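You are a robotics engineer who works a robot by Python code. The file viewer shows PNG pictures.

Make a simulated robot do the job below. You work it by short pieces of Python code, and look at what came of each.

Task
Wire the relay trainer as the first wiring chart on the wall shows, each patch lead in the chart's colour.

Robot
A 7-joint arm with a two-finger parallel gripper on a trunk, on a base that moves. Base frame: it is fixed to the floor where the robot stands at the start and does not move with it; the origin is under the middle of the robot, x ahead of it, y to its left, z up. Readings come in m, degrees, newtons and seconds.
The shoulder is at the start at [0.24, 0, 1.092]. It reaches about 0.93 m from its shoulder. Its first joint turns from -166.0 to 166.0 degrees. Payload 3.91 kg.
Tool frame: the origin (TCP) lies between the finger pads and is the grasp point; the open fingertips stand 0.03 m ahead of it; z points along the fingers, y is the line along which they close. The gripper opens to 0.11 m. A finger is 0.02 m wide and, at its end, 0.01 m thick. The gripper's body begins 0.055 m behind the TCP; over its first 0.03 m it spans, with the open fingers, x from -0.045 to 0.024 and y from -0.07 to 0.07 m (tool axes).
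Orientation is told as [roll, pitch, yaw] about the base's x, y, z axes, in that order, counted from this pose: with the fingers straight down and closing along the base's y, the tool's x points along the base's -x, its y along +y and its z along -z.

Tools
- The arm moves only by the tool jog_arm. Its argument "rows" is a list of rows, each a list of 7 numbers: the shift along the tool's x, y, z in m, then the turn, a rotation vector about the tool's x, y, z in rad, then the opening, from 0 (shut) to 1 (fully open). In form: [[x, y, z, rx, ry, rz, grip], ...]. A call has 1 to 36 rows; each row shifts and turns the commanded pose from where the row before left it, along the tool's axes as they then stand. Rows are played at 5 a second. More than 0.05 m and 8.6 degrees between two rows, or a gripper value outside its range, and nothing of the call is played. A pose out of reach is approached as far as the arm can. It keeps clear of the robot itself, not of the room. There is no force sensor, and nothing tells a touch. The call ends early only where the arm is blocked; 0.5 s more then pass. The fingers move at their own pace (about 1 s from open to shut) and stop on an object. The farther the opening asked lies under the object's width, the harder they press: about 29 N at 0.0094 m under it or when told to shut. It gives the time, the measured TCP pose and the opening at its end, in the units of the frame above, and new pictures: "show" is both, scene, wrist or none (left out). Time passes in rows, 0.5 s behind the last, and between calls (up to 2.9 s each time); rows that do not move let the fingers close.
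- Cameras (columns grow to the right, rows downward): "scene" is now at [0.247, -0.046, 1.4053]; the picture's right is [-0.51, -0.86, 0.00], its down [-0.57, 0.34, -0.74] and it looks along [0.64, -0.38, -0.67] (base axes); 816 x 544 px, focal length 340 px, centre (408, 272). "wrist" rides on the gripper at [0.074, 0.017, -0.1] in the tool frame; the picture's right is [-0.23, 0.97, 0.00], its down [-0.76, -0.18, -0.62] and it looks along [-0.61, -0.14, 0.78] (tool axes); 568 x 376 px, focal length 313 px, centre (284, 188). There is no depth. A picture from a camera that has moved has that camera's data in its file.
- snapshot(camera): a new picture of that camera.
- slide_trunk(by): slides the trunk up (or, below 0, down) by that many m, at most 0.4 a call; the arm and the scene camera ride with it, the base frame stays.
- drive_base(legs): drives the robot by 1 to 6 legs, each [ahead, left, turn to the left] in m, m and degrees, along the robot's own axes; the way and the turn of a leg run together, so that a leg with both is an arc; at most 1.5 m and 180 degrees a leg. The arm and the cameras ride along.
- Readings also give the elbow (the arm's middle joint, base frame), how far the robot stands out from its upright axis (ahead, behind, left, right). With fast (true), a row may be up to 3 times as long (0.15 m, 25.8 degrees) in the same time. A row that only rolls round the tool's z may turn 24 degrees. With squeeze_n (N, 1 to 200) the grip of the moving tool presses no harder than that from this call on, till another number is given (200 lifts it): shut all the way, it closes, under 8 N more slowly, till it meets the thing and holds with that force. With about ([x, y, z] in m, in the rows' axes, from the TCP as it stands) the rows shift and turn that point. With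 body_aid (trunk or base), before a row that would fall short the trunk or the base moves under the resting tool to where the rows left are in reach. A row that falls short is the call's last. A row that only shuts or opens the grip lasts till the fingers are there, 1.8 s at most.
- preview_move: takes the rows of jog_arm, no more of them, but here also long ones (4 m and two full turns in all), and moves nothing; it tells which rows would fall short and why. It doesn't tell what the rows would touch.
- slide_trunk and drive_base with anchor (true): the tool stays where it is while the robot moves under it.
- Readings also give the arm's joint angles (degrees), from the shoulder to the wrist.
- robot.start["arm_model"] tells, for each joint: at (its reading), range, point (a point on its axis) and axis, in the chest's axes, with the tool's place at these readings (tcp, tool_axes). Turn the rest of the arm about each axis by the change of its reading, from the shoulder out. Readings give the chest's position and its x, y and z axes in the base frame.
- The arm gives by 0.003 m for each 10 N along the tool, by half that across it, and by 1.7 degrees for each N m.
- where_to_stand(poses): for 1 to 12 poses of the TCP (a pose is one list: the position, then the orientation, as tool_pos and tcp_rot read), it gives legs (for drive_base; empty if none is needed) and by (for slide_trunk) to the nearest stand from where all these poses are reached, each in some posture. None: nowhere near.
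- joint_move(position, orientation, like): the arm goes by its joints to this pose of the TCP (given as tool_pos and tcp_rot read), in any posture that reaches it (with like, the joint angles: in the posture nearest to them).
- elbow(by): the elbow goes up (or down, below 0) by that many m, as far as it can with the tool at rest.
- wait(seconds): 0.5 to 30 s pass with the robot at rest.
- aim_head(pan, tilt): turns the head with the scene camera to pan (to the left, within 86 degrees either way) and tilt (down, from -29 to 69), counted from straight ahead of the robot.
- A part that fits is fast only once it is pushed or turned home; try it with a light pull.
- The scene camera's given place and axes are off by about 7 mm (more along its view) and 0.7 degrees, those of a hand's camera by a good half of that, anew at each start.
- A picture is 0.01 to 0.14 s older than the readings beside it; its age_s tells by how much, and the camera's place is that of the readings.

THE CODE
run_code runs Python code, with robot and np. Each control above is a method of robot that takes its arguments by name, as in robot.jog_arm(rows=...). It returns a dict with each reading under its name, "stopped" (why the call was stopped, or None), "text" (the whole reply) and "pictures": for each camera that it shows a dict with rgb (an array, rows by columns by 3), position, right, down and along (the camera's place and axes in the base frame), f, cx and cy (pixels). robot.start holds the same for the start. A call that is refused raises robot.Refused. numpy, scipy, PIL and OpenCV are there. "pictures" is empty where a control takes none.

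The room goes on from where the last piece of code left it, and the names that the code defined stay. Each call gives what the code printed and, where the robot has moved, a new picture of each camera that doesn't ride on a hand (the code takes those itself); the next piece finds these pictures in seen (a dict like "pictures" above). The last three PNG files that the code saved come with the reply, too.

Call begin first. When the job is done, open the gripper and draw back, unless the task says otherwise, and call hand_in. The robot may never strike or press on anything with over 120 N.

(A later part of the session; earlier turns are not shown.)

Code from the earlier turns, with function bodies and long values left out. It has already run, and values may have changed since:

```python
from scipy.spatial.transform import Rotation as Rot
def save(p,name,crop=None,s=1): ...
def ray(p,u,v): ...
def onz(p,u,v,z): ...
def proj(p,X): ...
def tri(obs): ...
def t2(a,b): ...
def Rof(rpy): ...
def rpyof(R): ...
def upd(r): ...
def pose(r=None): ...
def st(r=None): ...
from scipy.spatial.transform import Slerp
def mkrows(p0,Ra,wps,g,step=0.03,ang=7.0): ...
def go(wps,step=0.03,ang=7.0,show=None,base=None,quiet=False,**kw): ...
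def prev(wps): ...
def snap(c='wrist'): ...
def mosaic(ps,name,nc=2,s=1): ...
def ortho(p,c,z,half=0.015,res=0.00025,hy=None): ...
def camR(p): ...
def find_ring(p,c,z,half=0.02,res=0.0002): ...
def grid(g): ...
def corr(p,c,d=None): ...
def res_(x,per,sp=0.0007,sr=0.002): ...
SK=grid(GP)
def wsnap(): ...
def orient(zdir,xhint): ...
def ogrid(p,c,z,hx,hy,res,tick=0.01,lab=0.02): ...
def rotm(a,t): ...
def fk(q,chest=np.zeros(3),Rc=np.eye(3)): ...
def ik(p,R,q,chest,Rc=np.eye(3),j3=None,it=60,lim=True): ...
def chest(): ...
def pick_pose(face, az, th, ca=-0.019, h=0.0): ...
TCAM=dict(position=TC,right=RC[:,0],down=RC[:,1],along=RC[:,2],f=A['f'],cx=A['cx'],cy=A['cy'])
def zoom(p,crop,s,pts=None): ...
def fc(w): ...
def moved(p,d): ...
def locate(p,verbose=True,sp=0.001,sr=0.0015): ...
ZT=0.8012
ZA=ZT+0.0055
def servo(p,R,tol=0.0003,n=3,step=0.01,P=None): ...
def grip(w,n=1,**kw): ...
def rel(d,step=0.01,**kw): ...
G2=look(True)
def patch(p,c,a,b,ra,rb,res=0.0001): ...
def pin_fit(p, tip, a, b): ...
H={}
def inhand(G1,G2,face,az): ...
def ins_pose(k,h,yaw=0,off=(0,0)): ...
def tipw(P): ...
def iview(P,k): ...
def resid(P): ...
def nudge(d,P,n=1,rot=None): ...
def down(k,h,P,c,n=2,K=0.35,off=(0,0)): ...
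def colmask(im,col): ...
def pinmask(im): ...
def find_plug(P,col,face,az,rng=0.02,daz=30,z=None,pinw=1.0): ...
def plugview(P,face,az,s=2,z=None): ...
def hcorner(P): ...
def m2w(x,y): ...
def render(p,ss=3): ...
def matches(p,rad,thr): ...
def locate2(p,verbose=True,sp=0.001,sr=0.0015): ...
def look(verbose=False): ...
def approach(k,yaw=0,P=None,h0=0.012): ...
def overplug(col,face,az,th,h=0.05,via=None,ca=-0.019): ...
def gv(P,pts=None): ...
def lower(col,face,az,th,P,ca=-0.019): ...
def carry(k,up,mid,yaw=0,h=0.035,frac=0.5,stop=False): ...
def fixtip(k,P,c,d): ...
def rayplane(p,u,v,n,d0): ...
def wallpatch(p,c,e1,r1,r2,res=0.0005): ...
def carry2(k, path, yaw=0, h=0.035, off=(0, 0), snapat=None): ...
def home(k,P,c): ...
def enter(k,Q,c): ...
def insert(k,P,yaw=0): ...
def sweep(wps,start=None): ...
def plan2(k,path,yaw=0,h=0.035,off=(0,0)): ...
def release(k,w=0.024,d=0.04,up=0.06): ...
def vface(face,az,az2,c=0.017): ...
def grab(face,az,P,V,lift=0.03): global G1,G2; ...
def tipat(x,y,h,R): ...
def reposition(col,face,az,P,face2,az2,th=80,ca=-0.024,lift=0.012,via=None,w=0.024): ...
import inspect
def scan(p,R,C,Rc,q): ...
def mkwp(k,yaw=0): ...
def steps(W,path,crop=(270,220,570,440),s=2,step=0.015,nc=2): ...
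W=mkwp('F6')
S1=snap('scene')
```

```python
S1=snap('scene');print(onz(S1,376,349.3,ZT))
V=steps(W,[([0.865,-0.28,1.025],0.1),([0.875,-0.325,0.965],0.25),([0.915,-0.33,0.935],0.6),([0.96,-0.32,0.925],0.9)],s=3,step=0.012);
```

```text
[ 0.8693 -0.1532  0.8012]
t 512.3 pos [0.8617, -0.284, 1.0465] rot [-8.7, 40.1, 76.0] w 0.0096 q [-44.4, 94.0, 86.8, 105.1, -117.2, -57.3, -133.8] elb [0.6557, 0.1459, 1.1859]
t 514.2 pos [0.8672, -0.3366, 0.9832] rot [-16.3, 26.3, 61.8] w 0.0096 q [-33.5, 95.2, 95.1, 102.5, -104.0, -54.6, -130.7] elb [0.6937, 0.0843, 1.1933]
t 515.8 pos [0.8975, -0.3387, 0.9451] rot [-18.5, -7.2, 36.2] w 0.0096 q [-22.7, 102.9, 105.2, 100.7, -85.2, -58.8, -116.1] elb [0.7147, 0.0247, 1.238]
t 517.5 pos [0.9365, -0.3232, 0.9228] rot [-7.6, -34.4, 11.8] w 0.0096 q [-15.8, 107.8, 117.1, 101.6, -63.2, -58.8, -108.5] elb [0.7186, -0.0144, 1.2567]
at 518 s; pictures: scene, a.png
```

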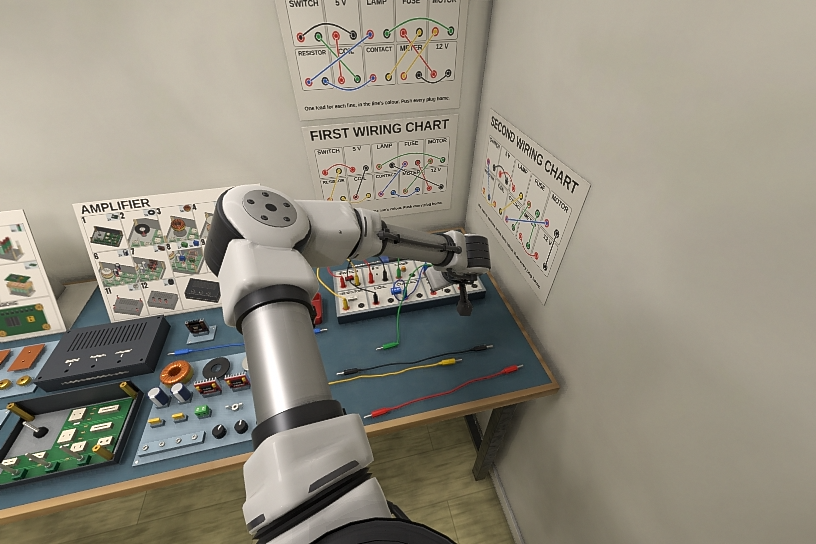

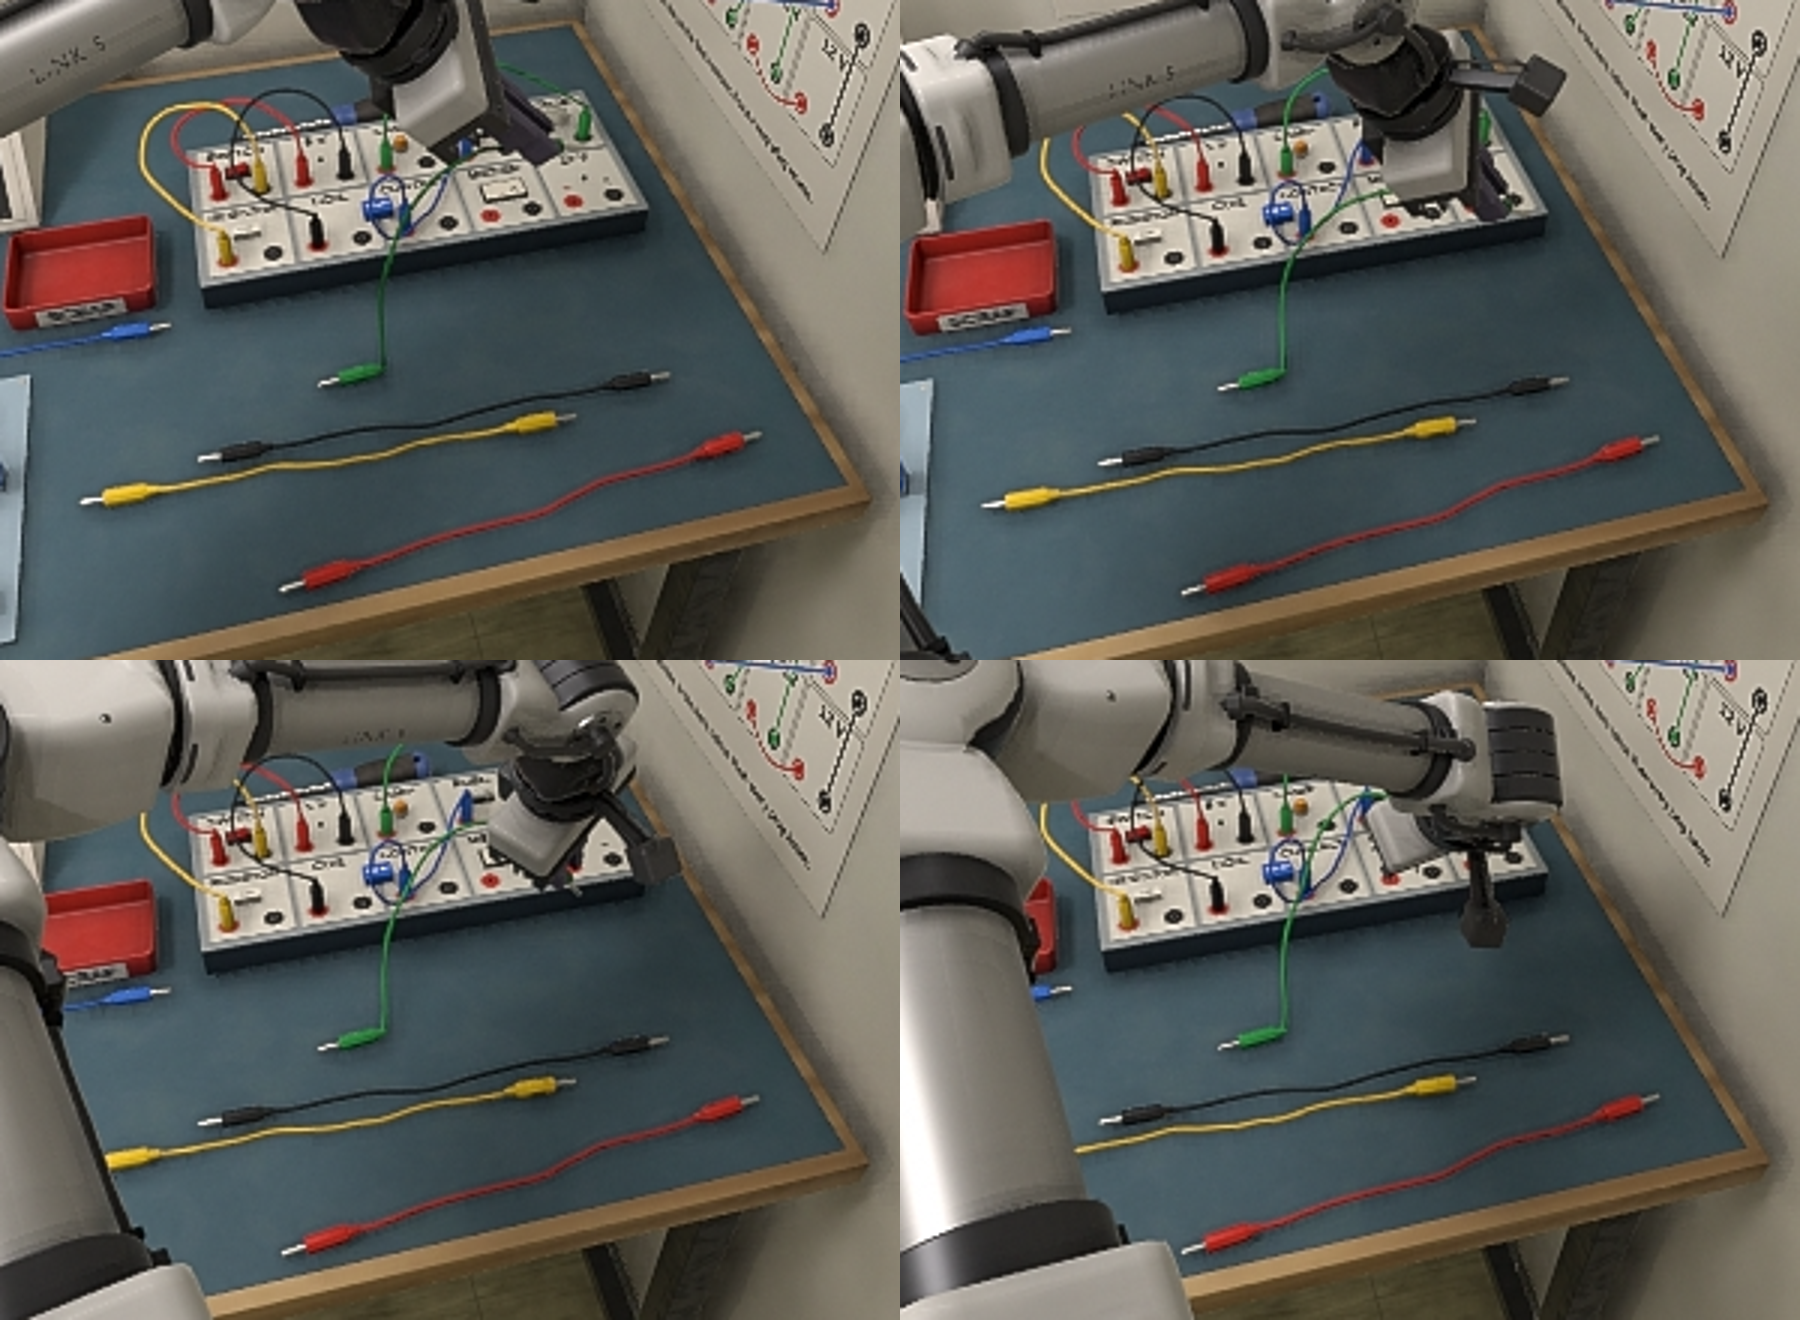

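```python
go([ins_pose('F6',0.035,0)],step=0.012);B=look(True)
save(B,'a.png',s=2);save(np.hstack([gv(G2),gv(B,[proj(TCAM,H['tip'])])]),'c.png');print(tipw(B)-SK['F6'])
```

```text
t 518.6 pos [0.9629, -0.3147, 0.9224] rot [-0.6, -41.9, 0.1] w 0.0096 q [-15.5, 106.9, 119.4, 100.4, -54.2, -58.6, -103.4] elb [0.7198, -0.0171, 1.2516]
23 of 23 features; corr [0.54 0.87 0.69 1.47 0.59 0.14] sd [0.08 0.14 0.12]
[ 0.0012 -0.0005  0.0353]
at 519 s; pictures: scene, a.png, c.png
```

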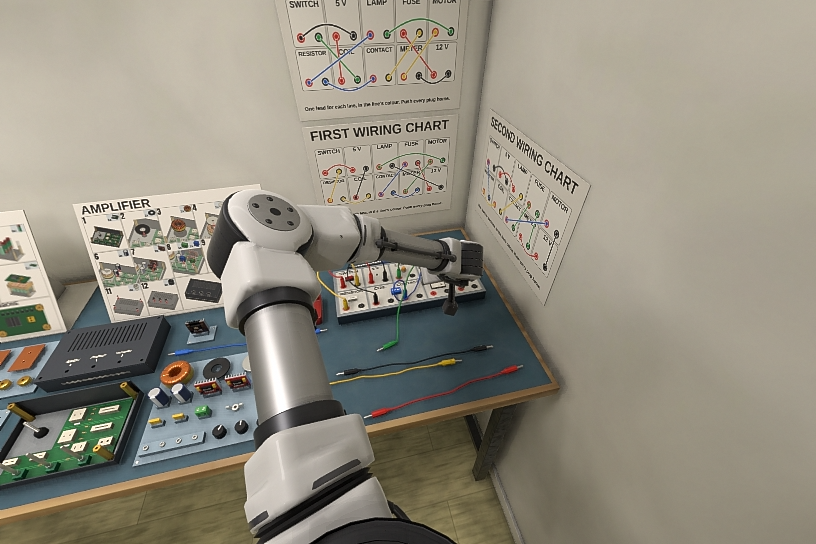

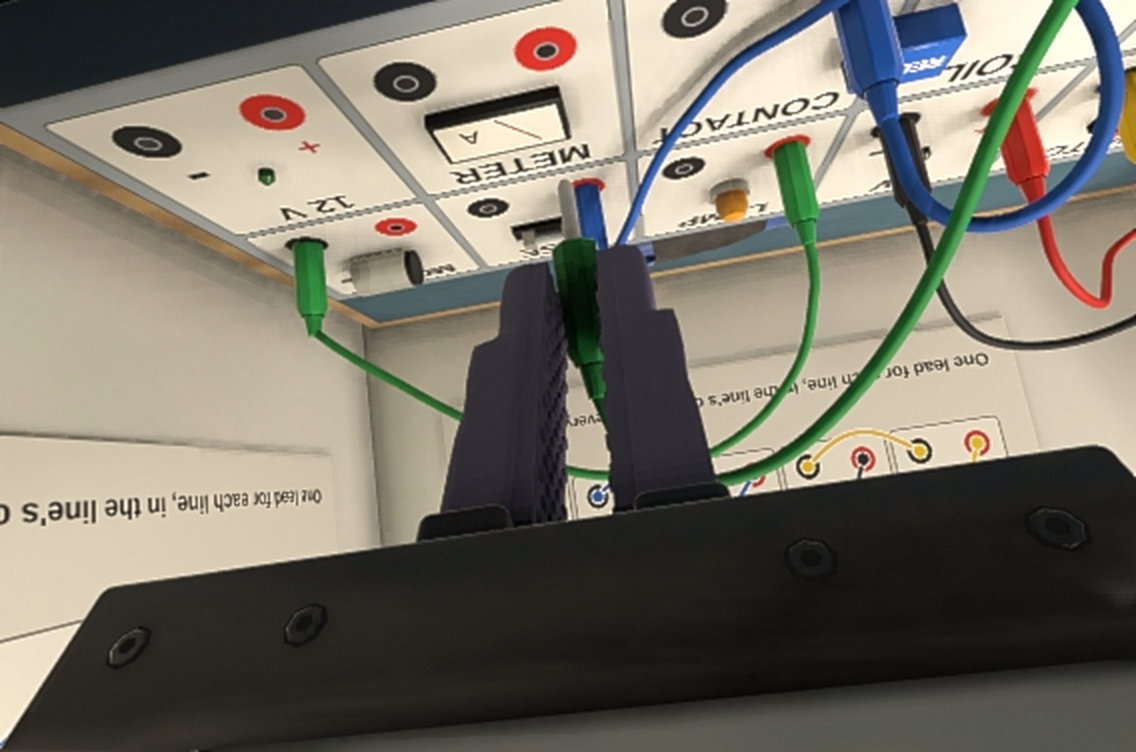

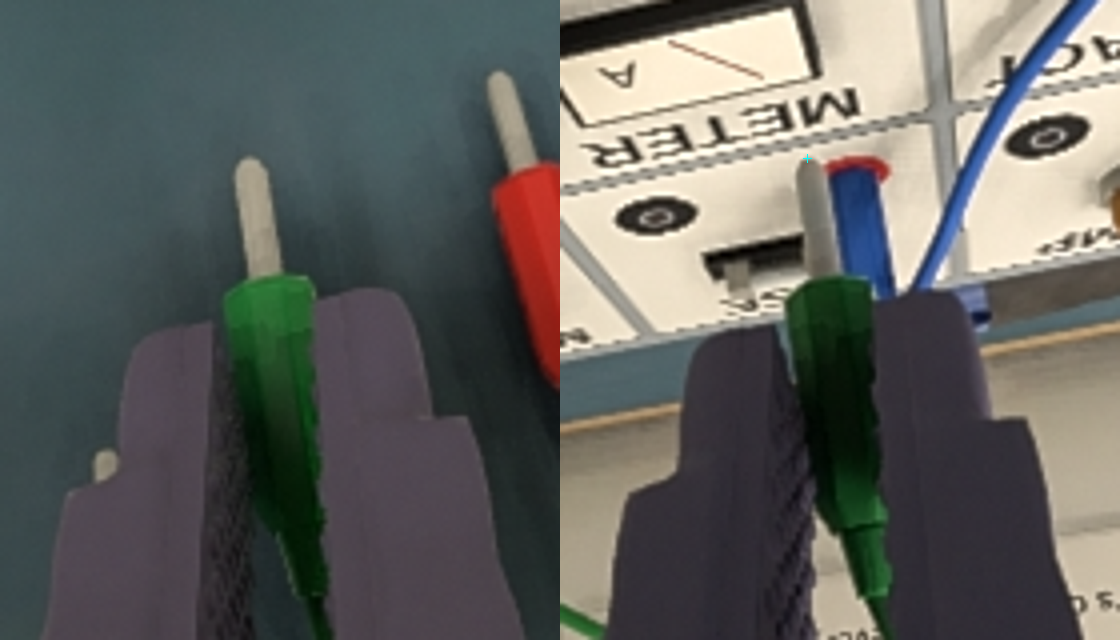

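```python
Q,c,ok=insert('F6',B,0)
print(ok)
if ok:
    release('F6');S1=snap('scene');save(zoom(S1,(290,220,560,430),5),'b.png')
```

```text
tip at [ 0.93  0.45 11.38] axis [0.01 0.09] 21
h 7.0: tip at [-0.23 -0.83  5.65] cmd [0. 0. 7.] axis [-0.02  0.11] 20 rings, w 0.0096
h 3.0: tip at [-0.1   0.19  2.51] cmd [0. 0. 3.] axis [-0.1   0.11] 19 rings, w 0.0096
h -4.0: tip at [ 0.17  0.19 -3.04] cmd [ 0.  0. -4.] axis [0.06 0.09] 18 rings, w 0.0096
h -11.0: tip at [ 0.47  0.08 -9.04] cmd [  0.   0. -11.] axis [ 0.35 -0.01] 16 rings, w 0.0096
h -17.0: tip at [  0.49   0.02 -12.19] cmd [  0.   0. -17.] axis [ 0.35 -0.01] 14 rings, w 0.0096
h -22.5: tip at [  0.5    0.05 -16.35] cmd [  0.    0.  -22.5] axis [ 0.52 -0.02] 15 rings, w 0.0096
h -24.8: tip at [  0.56   0.05 -17.78] cmd [  0.    0.  -24.8] axis [ 0.61 -0.08] 14 rings, w 0.0096
h -27.0: tip at [  0.57   0.04 -17.79] cmd [  0.   0. -27.] axis [ 0.64 -0.08] 14 rings, w 0.0096
h -18.6: tip at [  0.47   0.05 -17.78] cmd [  0.     0.   -18.59] axis [0.2  0.02] 14 rings, w 0.0096
home
True
t 530.2 pos [0.9225, -0.3164, 0.96] rot [0.0, -42.2, 0.2] w 0.0236 q [-18.9, 108.5, 113.0, 109.1, -54.8, -66.4, -104.8] elb [0.712, 0.0039, 1.2662]
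at 530 s; pictures: scene, c.png, a.png, b.png
```

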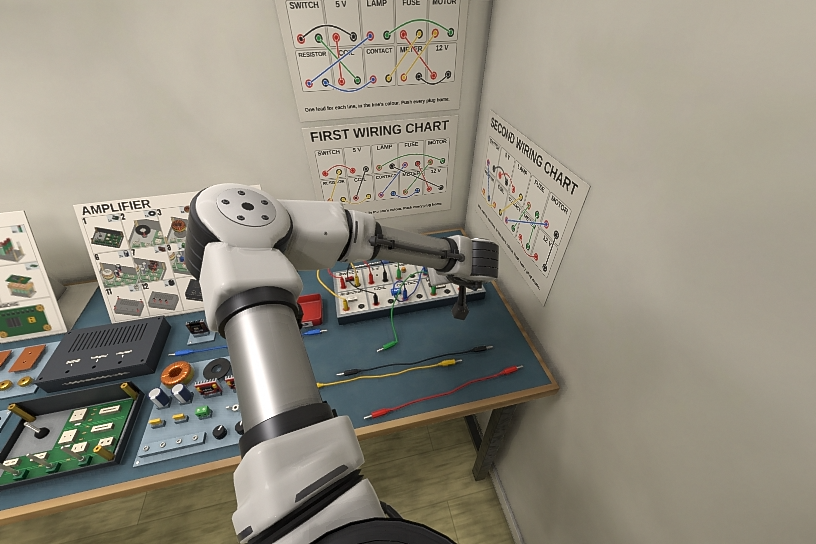

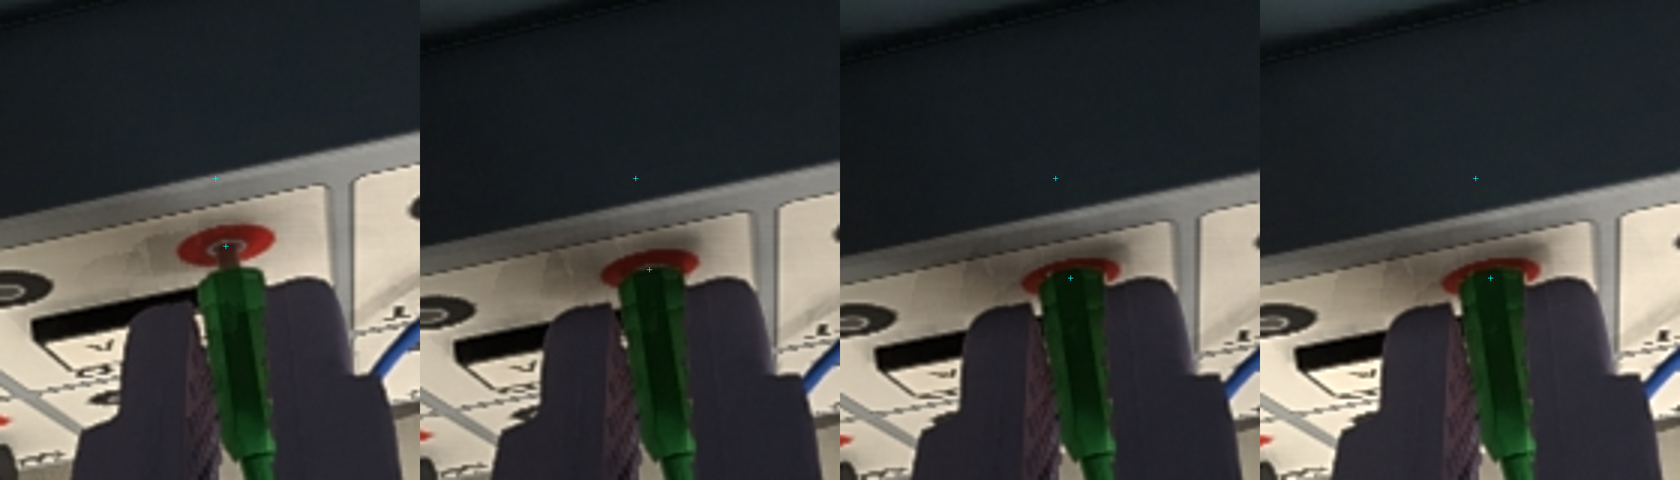

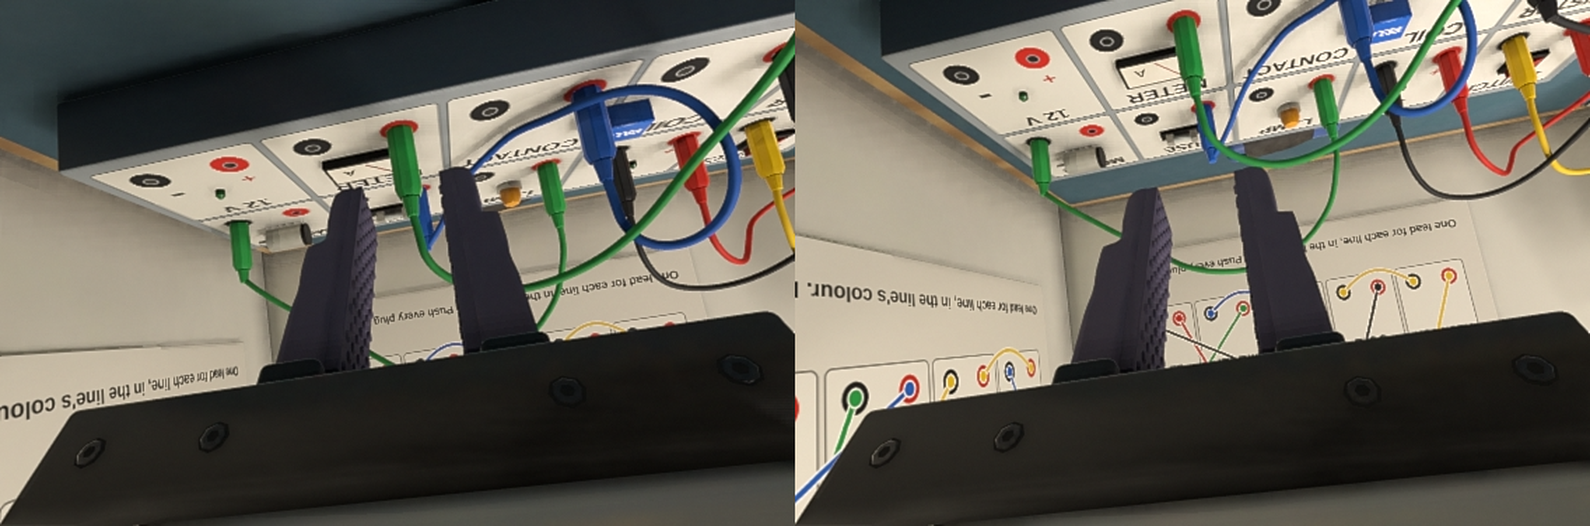

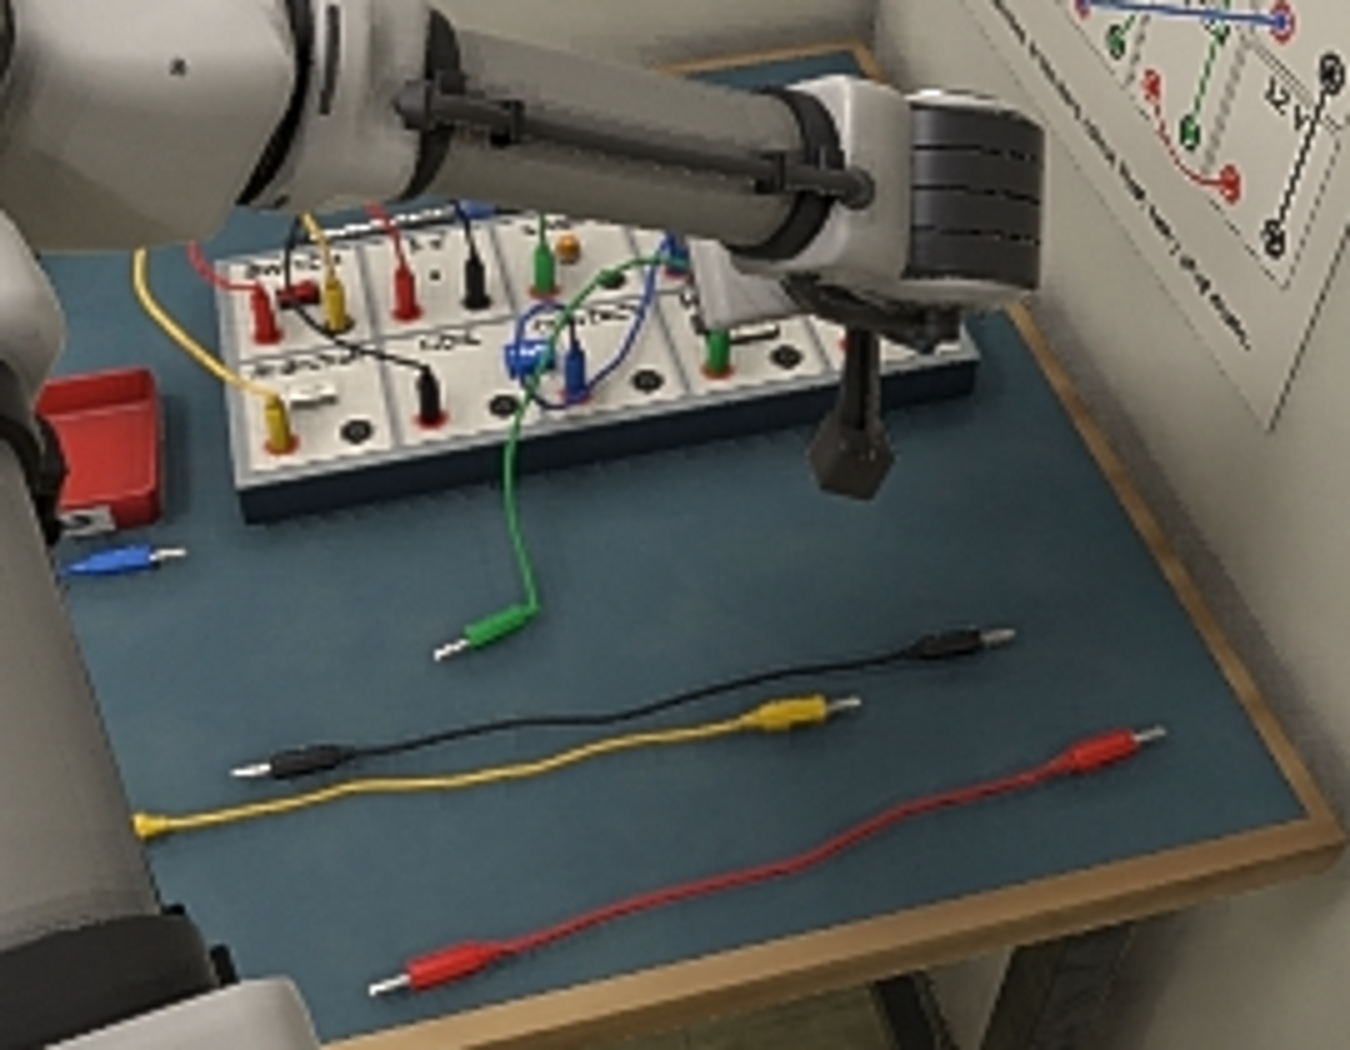

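```python
f_=onz(S1,383.4,348,ZA);r_=onz(S1,396.4,341.6,ZA);print(f_,r_,np.degrees(np.arctan2(*(f_-r_)[[1,0]])))
face=f_[:2]+[0,0.013];az=108;th=38
via=[([0.88,-0.25,1.0],Rof([0,-15,-15])),([0.86,-0.20,0.98],Rof([0,25,-70]))]
pk=pick_pose(vface(face,az,90),90,th,h=0.08);sweep(via+[pk]);prev(via+[pk])
go(via+[pk]);A=look(True);face,az,s=find_plug(A,'green',face,az);save(plugview(A,face,az),'a.png');save(zoom(snap('scene'),(290,220,560,430),5),'b.png')
```

```text
[ 0.8695 -0.1709  0.8067] [ 0.8794 -0.205   0.8067] 106.2562003047524
max x 0.973 min y -0.428 min z 0.904 max y by poster None
every row is in reach
t 534.6 pos [0.8723, -0.1939, 0.9068] rot [-0.3, 52.1, -90.3] w 0.0236 q [-6.2, 100.8, 123.0, 84.0, -89.9, -108.8, 18.2] elb [0.7319, -0.0697, 1.2055]
2 of 2 features; corr [-0.41  0.68 -0.05  0.23  0.21  0.21] sd [0.43 0.42 0.67]
rings ['F1'] corr mm/mrad [-0.48  0.61  0.06  0.26  0.19  0.24] max res px 0.0
plug green score 1.33 [ 0.8701 -0.1555] 105.5
at 535 s; pictures: scene, a.png, b.png
```

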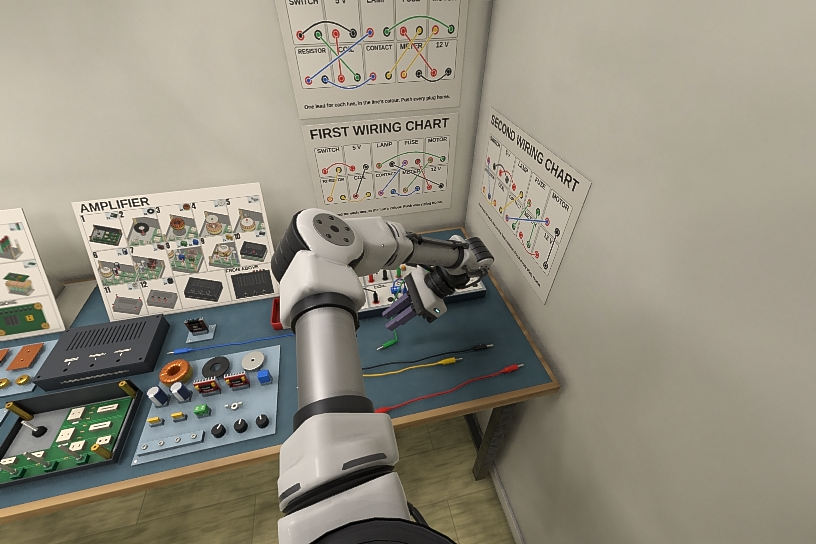

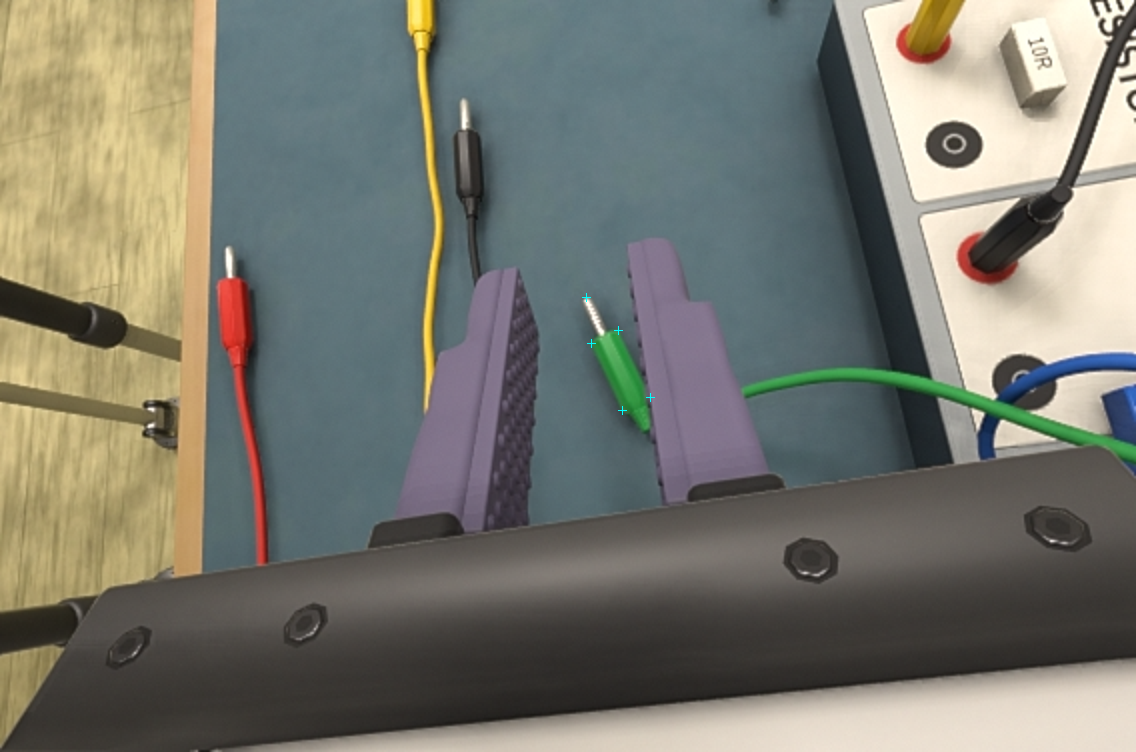

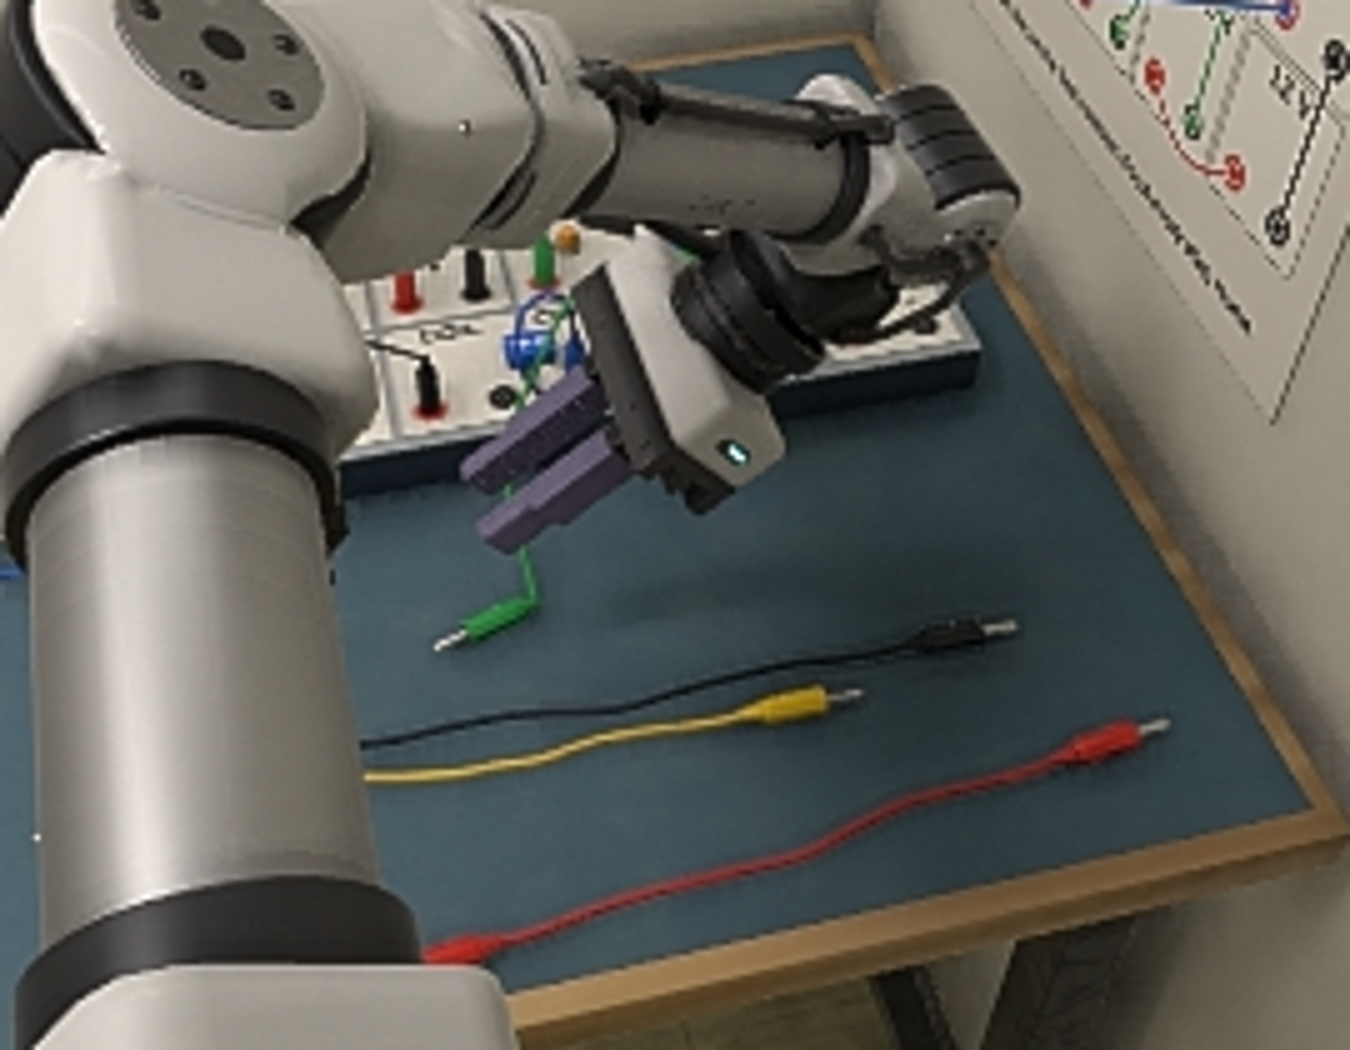

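```python
def lower2(col,face,az,az2,th,P,ca=-0.019,hs=(0.04,0.015)):
    V=[]
    for h in hs:
        r=go([pick_pose(vface(face,az,az2),az2,th,h=h,ca=ca)],step=0.012,base=P['toolc']);P=look()
        face,az,s=find_plug(P,col,face,az,rng=0.012,daz=20)
        if s<0.8 or r['stopped']: save(plugview(P,face,az),'a.png');raise Exception('plug not clear')
    V=[gv(P)]
    r=go([pick_pose(vface(face,az,az2),az2,th,h=0.0022,ca=ca)],step=0.005,base=P['toolc'],quiet=True);P=look();V.append(gv(P))
    f2,a2,s=find_plug(P,col,face,az,rng=0.008,daz=15);print('corner height',round(hcorner(P)*1000,2),len(P['rings']))
    save(plugview(P,f2,a2),'a.png');return P,f2,a2,V
grip(0.026,2)
P,face,az,V=lower2('green',face,az,92,th,A);st();save(zoom(snap('scene'),(290,220,560,430),4),'b.png')
```

```text
t 536.6 pos [0.8785, -0.1928, 0.8688] rot [0.4, 52.1, -87.5] w 0.0259 q [-4.4, 96.7, 125.2, 79.1, -89.0, -106.9, 17.1] elb [0.734, -0.0805, 1.1818]
plug green score 1.34 [ 0.8695 -0.1557] 106.0
t 537.8 pos [0.8751, -0.1927, 0.8423] rot [-0.1, 51.9, -88.0] w 0.0259 q [-3.8, 93.7, 125.9, 77.4, -87.4, -105.7, 16.7] elb [0.7384, -0.0805, 1.1622]
plug green score 1.34 [ 0.8706 -0.1563] 105.5
plug green score 1.29 [ 0.8697 -0.1568] 107.0
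corner height 2.49 0
t 539.0 pos [0.8754, -0.1937, 0.8292] rot [0.0, 51.9, -87.9] w 0.0254 q [-3.4, 92.3, 126.2, 76.2, -86.6, -105.3, 16.7] elb [0.739, -0.0889, 1.1523]
at 539 s; pictures: scene, a.png, b.png
```

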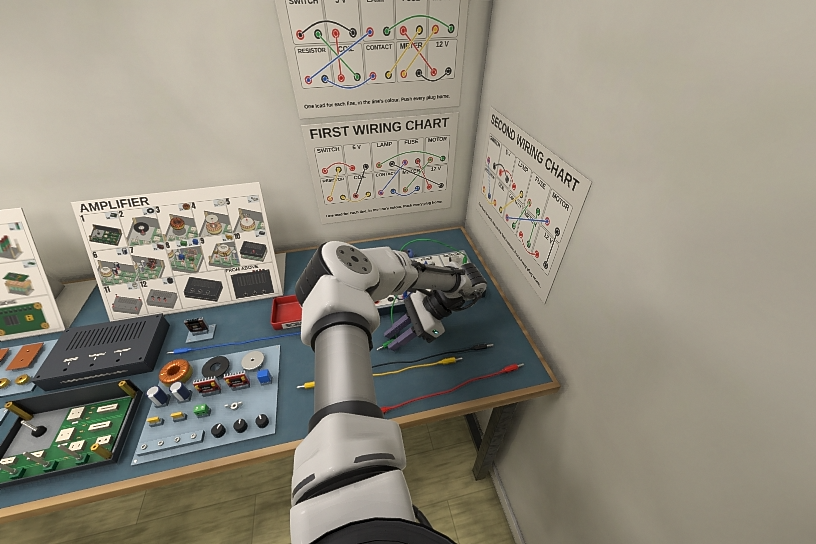

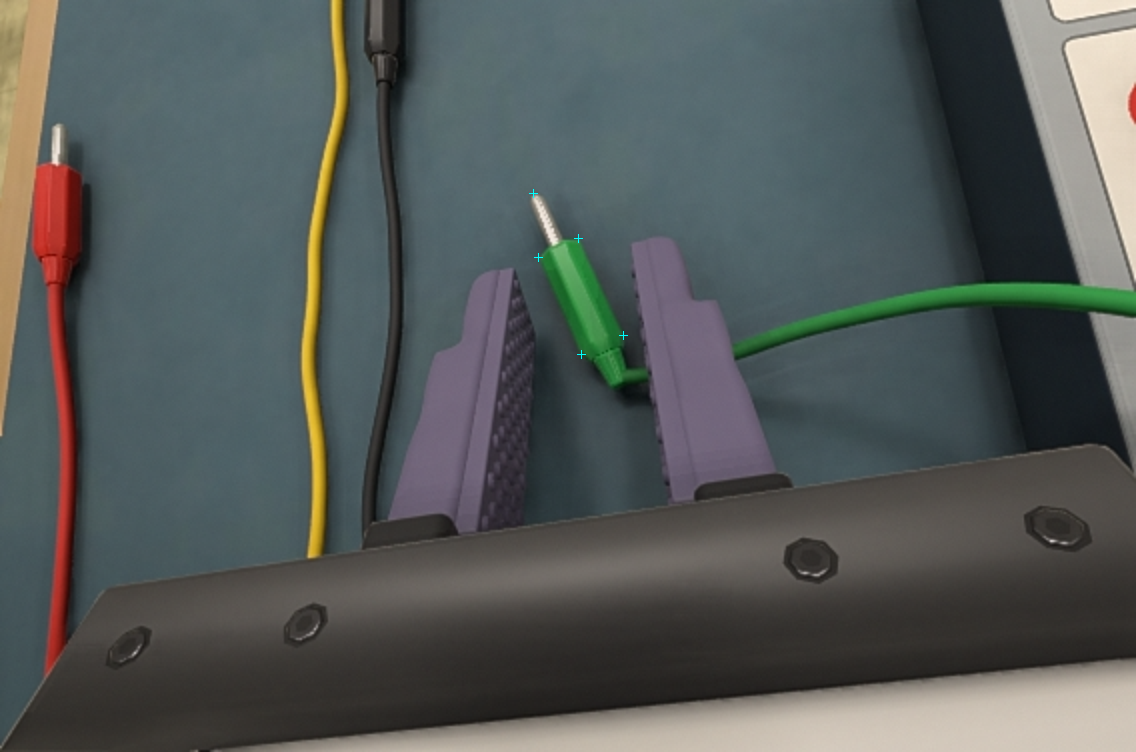

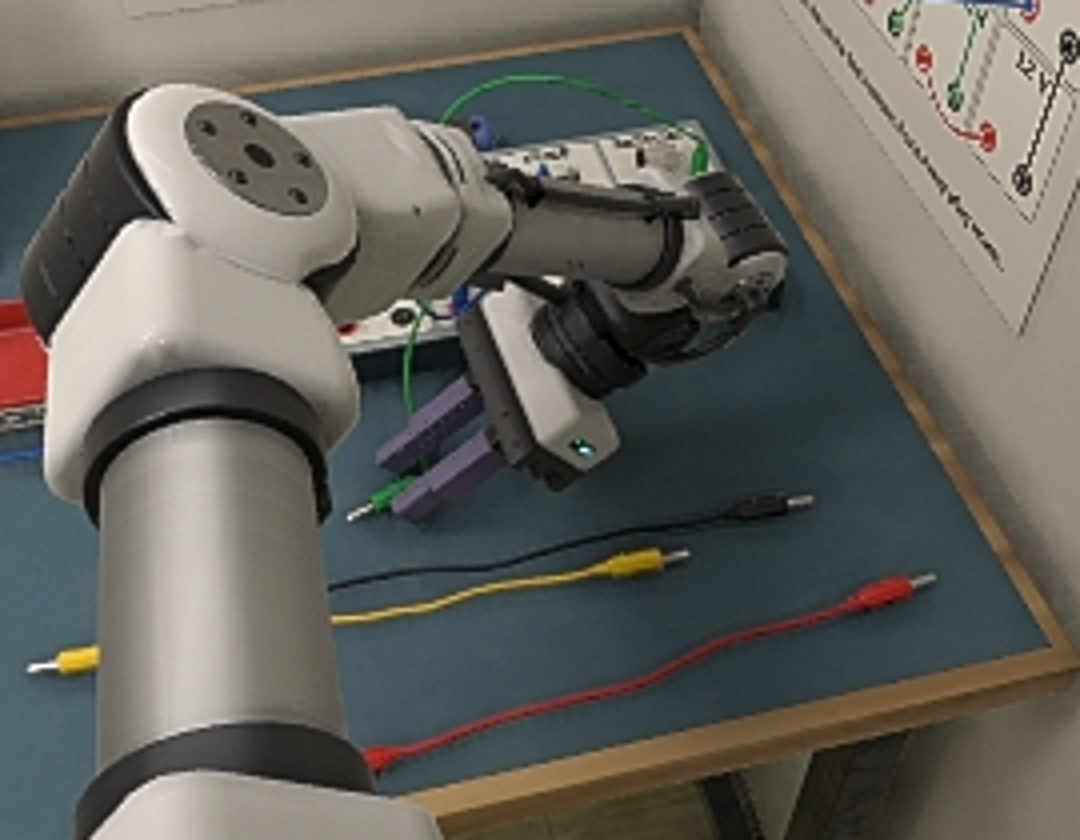

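```python
grab(vface(face,az,92),92,P,V);st()
```

```text
pinch 0.0102 2.59
no panel features
no rings
grip 0.0099 corner 2.6 2.19 sd 0.7
in hand [0.0162 0.0004 0.0587] [0.6071 0.     0.7946] {'da': np.float64(2.55), 'db': np.float64(-0.48), 'ang': np.float64(-0.0), 'width': np.float64(3.0)} px [281.7778  88.227 ]
in hand [0.0162 0.0005 0.0587] [0.6071 0.     0.7946] {'da': np.float64(2.55), 'db': np.float64(-0.58), 'ang': np.float64(-0.3), 'width': np.float64(3.4)} px [281.92    88.1957]
t 543.8 pos [0.8766, -0.1925, 0.8568] rot [0.2, 52.2, -87.7] w 0.0099 q [-4.3, 94.9, 125.2, 78.4, -87.8, -106.7, 16.8] elb [0.7368, -0.0816, 1.1732]
at 544 s; pictures: scene, b.png
```

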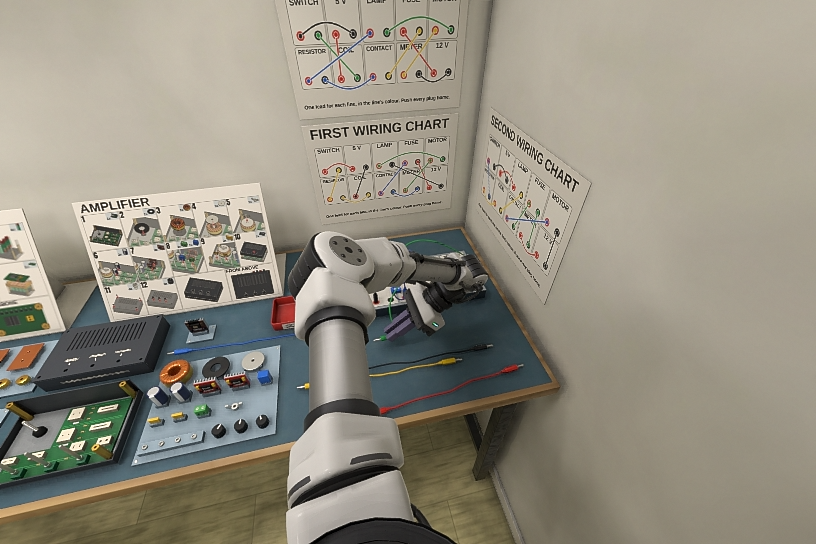

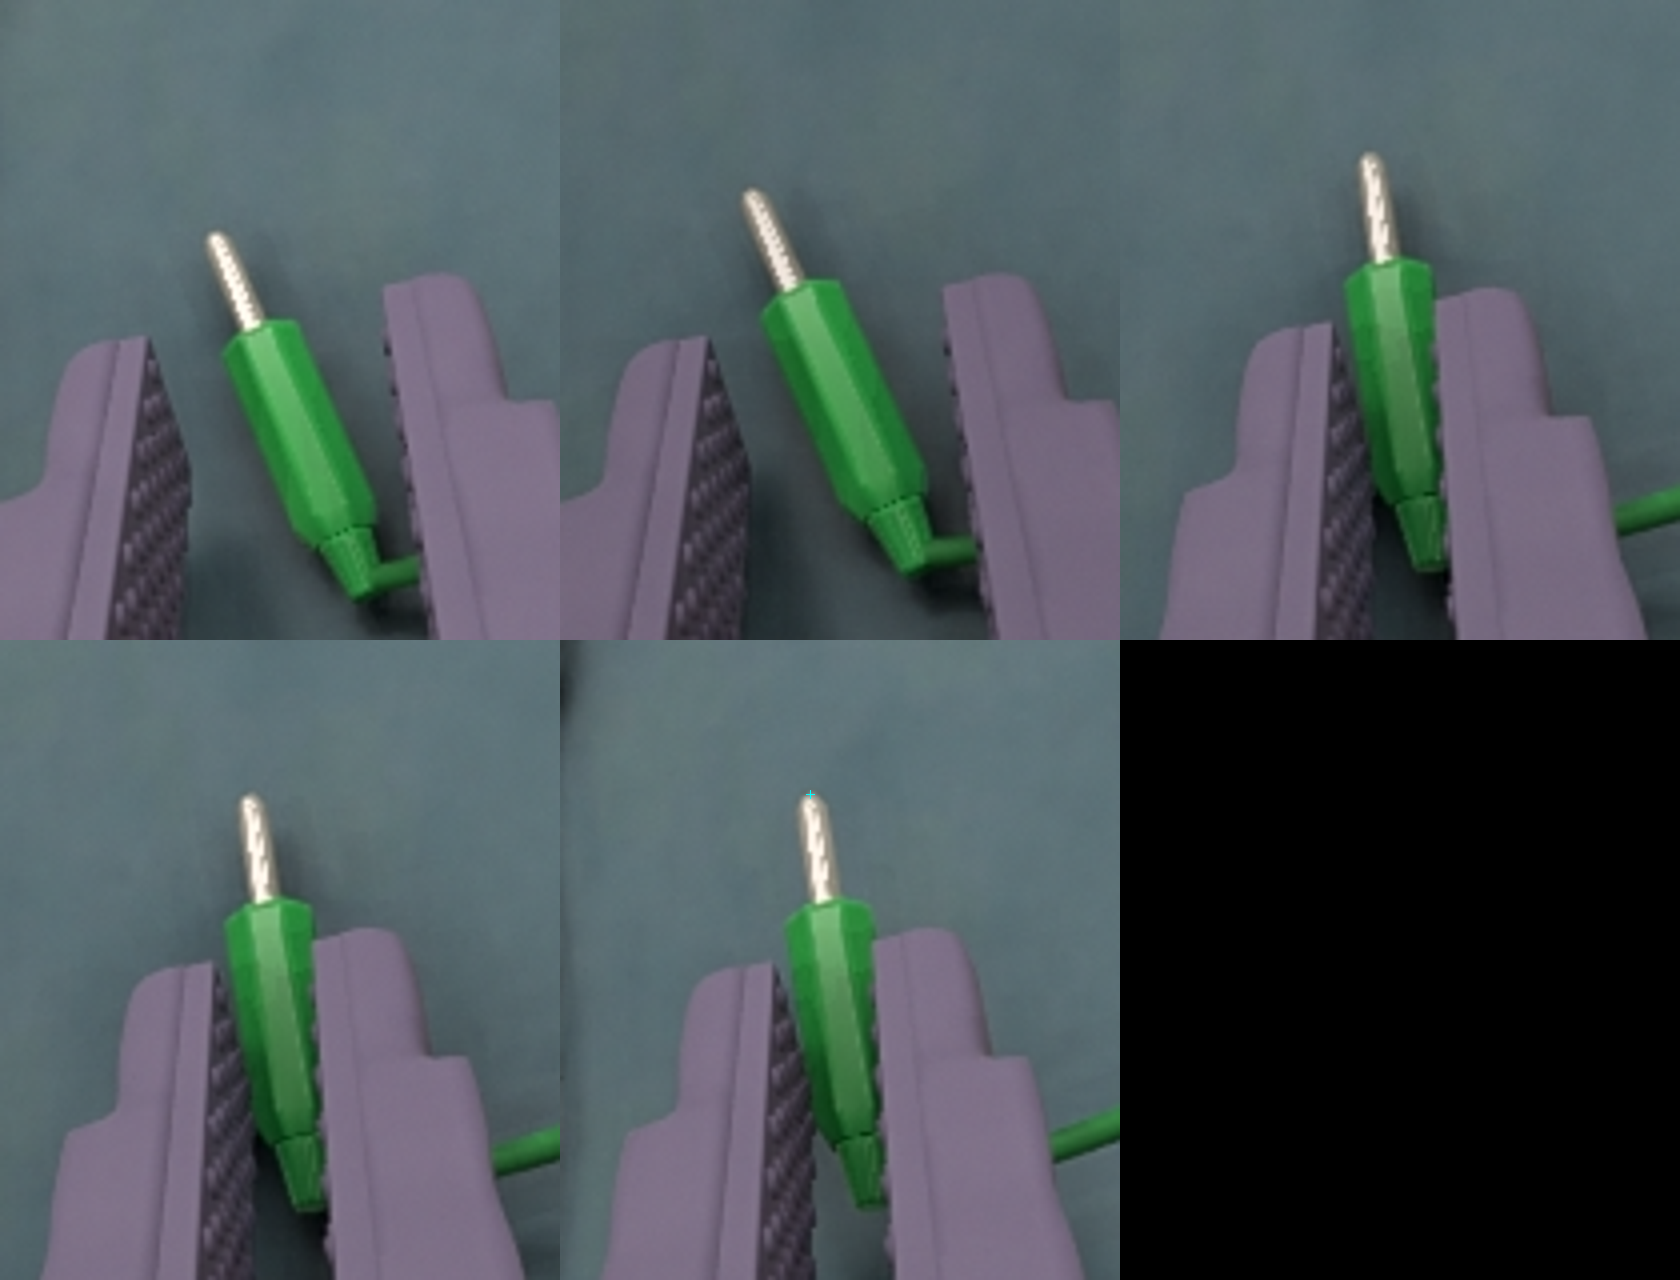

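```python
rel([0,0,-0.029],step=0.008);P=look();print(hcorner(P));V=[gv(P)]
tw=tipw(P);face=tw[:2]-0.0173*np.array([np.cos(np.radians(92)),np.sin(np.radians(92))]);az=92
grab(face,az,P,V);st()
```

```text
t 544.8 pos [0.8761, -0.1934, 0.829] rot [0.3, 52.4, -87.7] w 0.0099 q [-2.7, 92.2, 127.0, 75.5, -87.0, -105.1, 16.8] elb [0.7374, -0.0919, 1.156]
0.0021705689820809004
pinch 0.0108 2.21
no panel features
no rings
grip 0.0098 corner -1.36 -0.95 sd 0.7
in hand [0.0189 0.0006 0.0577] [0.6122 0.     0.7907] {'da': np.float64(0.95), 'db': np.float64(0.09), 'ang': np.float64(-0.9), 'width': np.float64(2.9)} px [281.0132  83.7708]
in hand [0.0189 0.0007 0.0577] [0.6122 0.     0.7907] {'da': np.float64(0.95), 'db': np.float64(0.04), 'ang': np.float64(-0.7), 'width': np.float64(3.3)} px [281.1338  83.7436]
t 547.8 pos [0.8762, -0.1928, 0.851] rot [0.0, 51.9, -88.3] w 0.0098 q [-4.4, 94.3, 125.2, 78.2, -87.3, -106.5, 17.0] elb [0.7385, -0.0824, 1.1688]
at 548 s; pictures: scene, b.png
```

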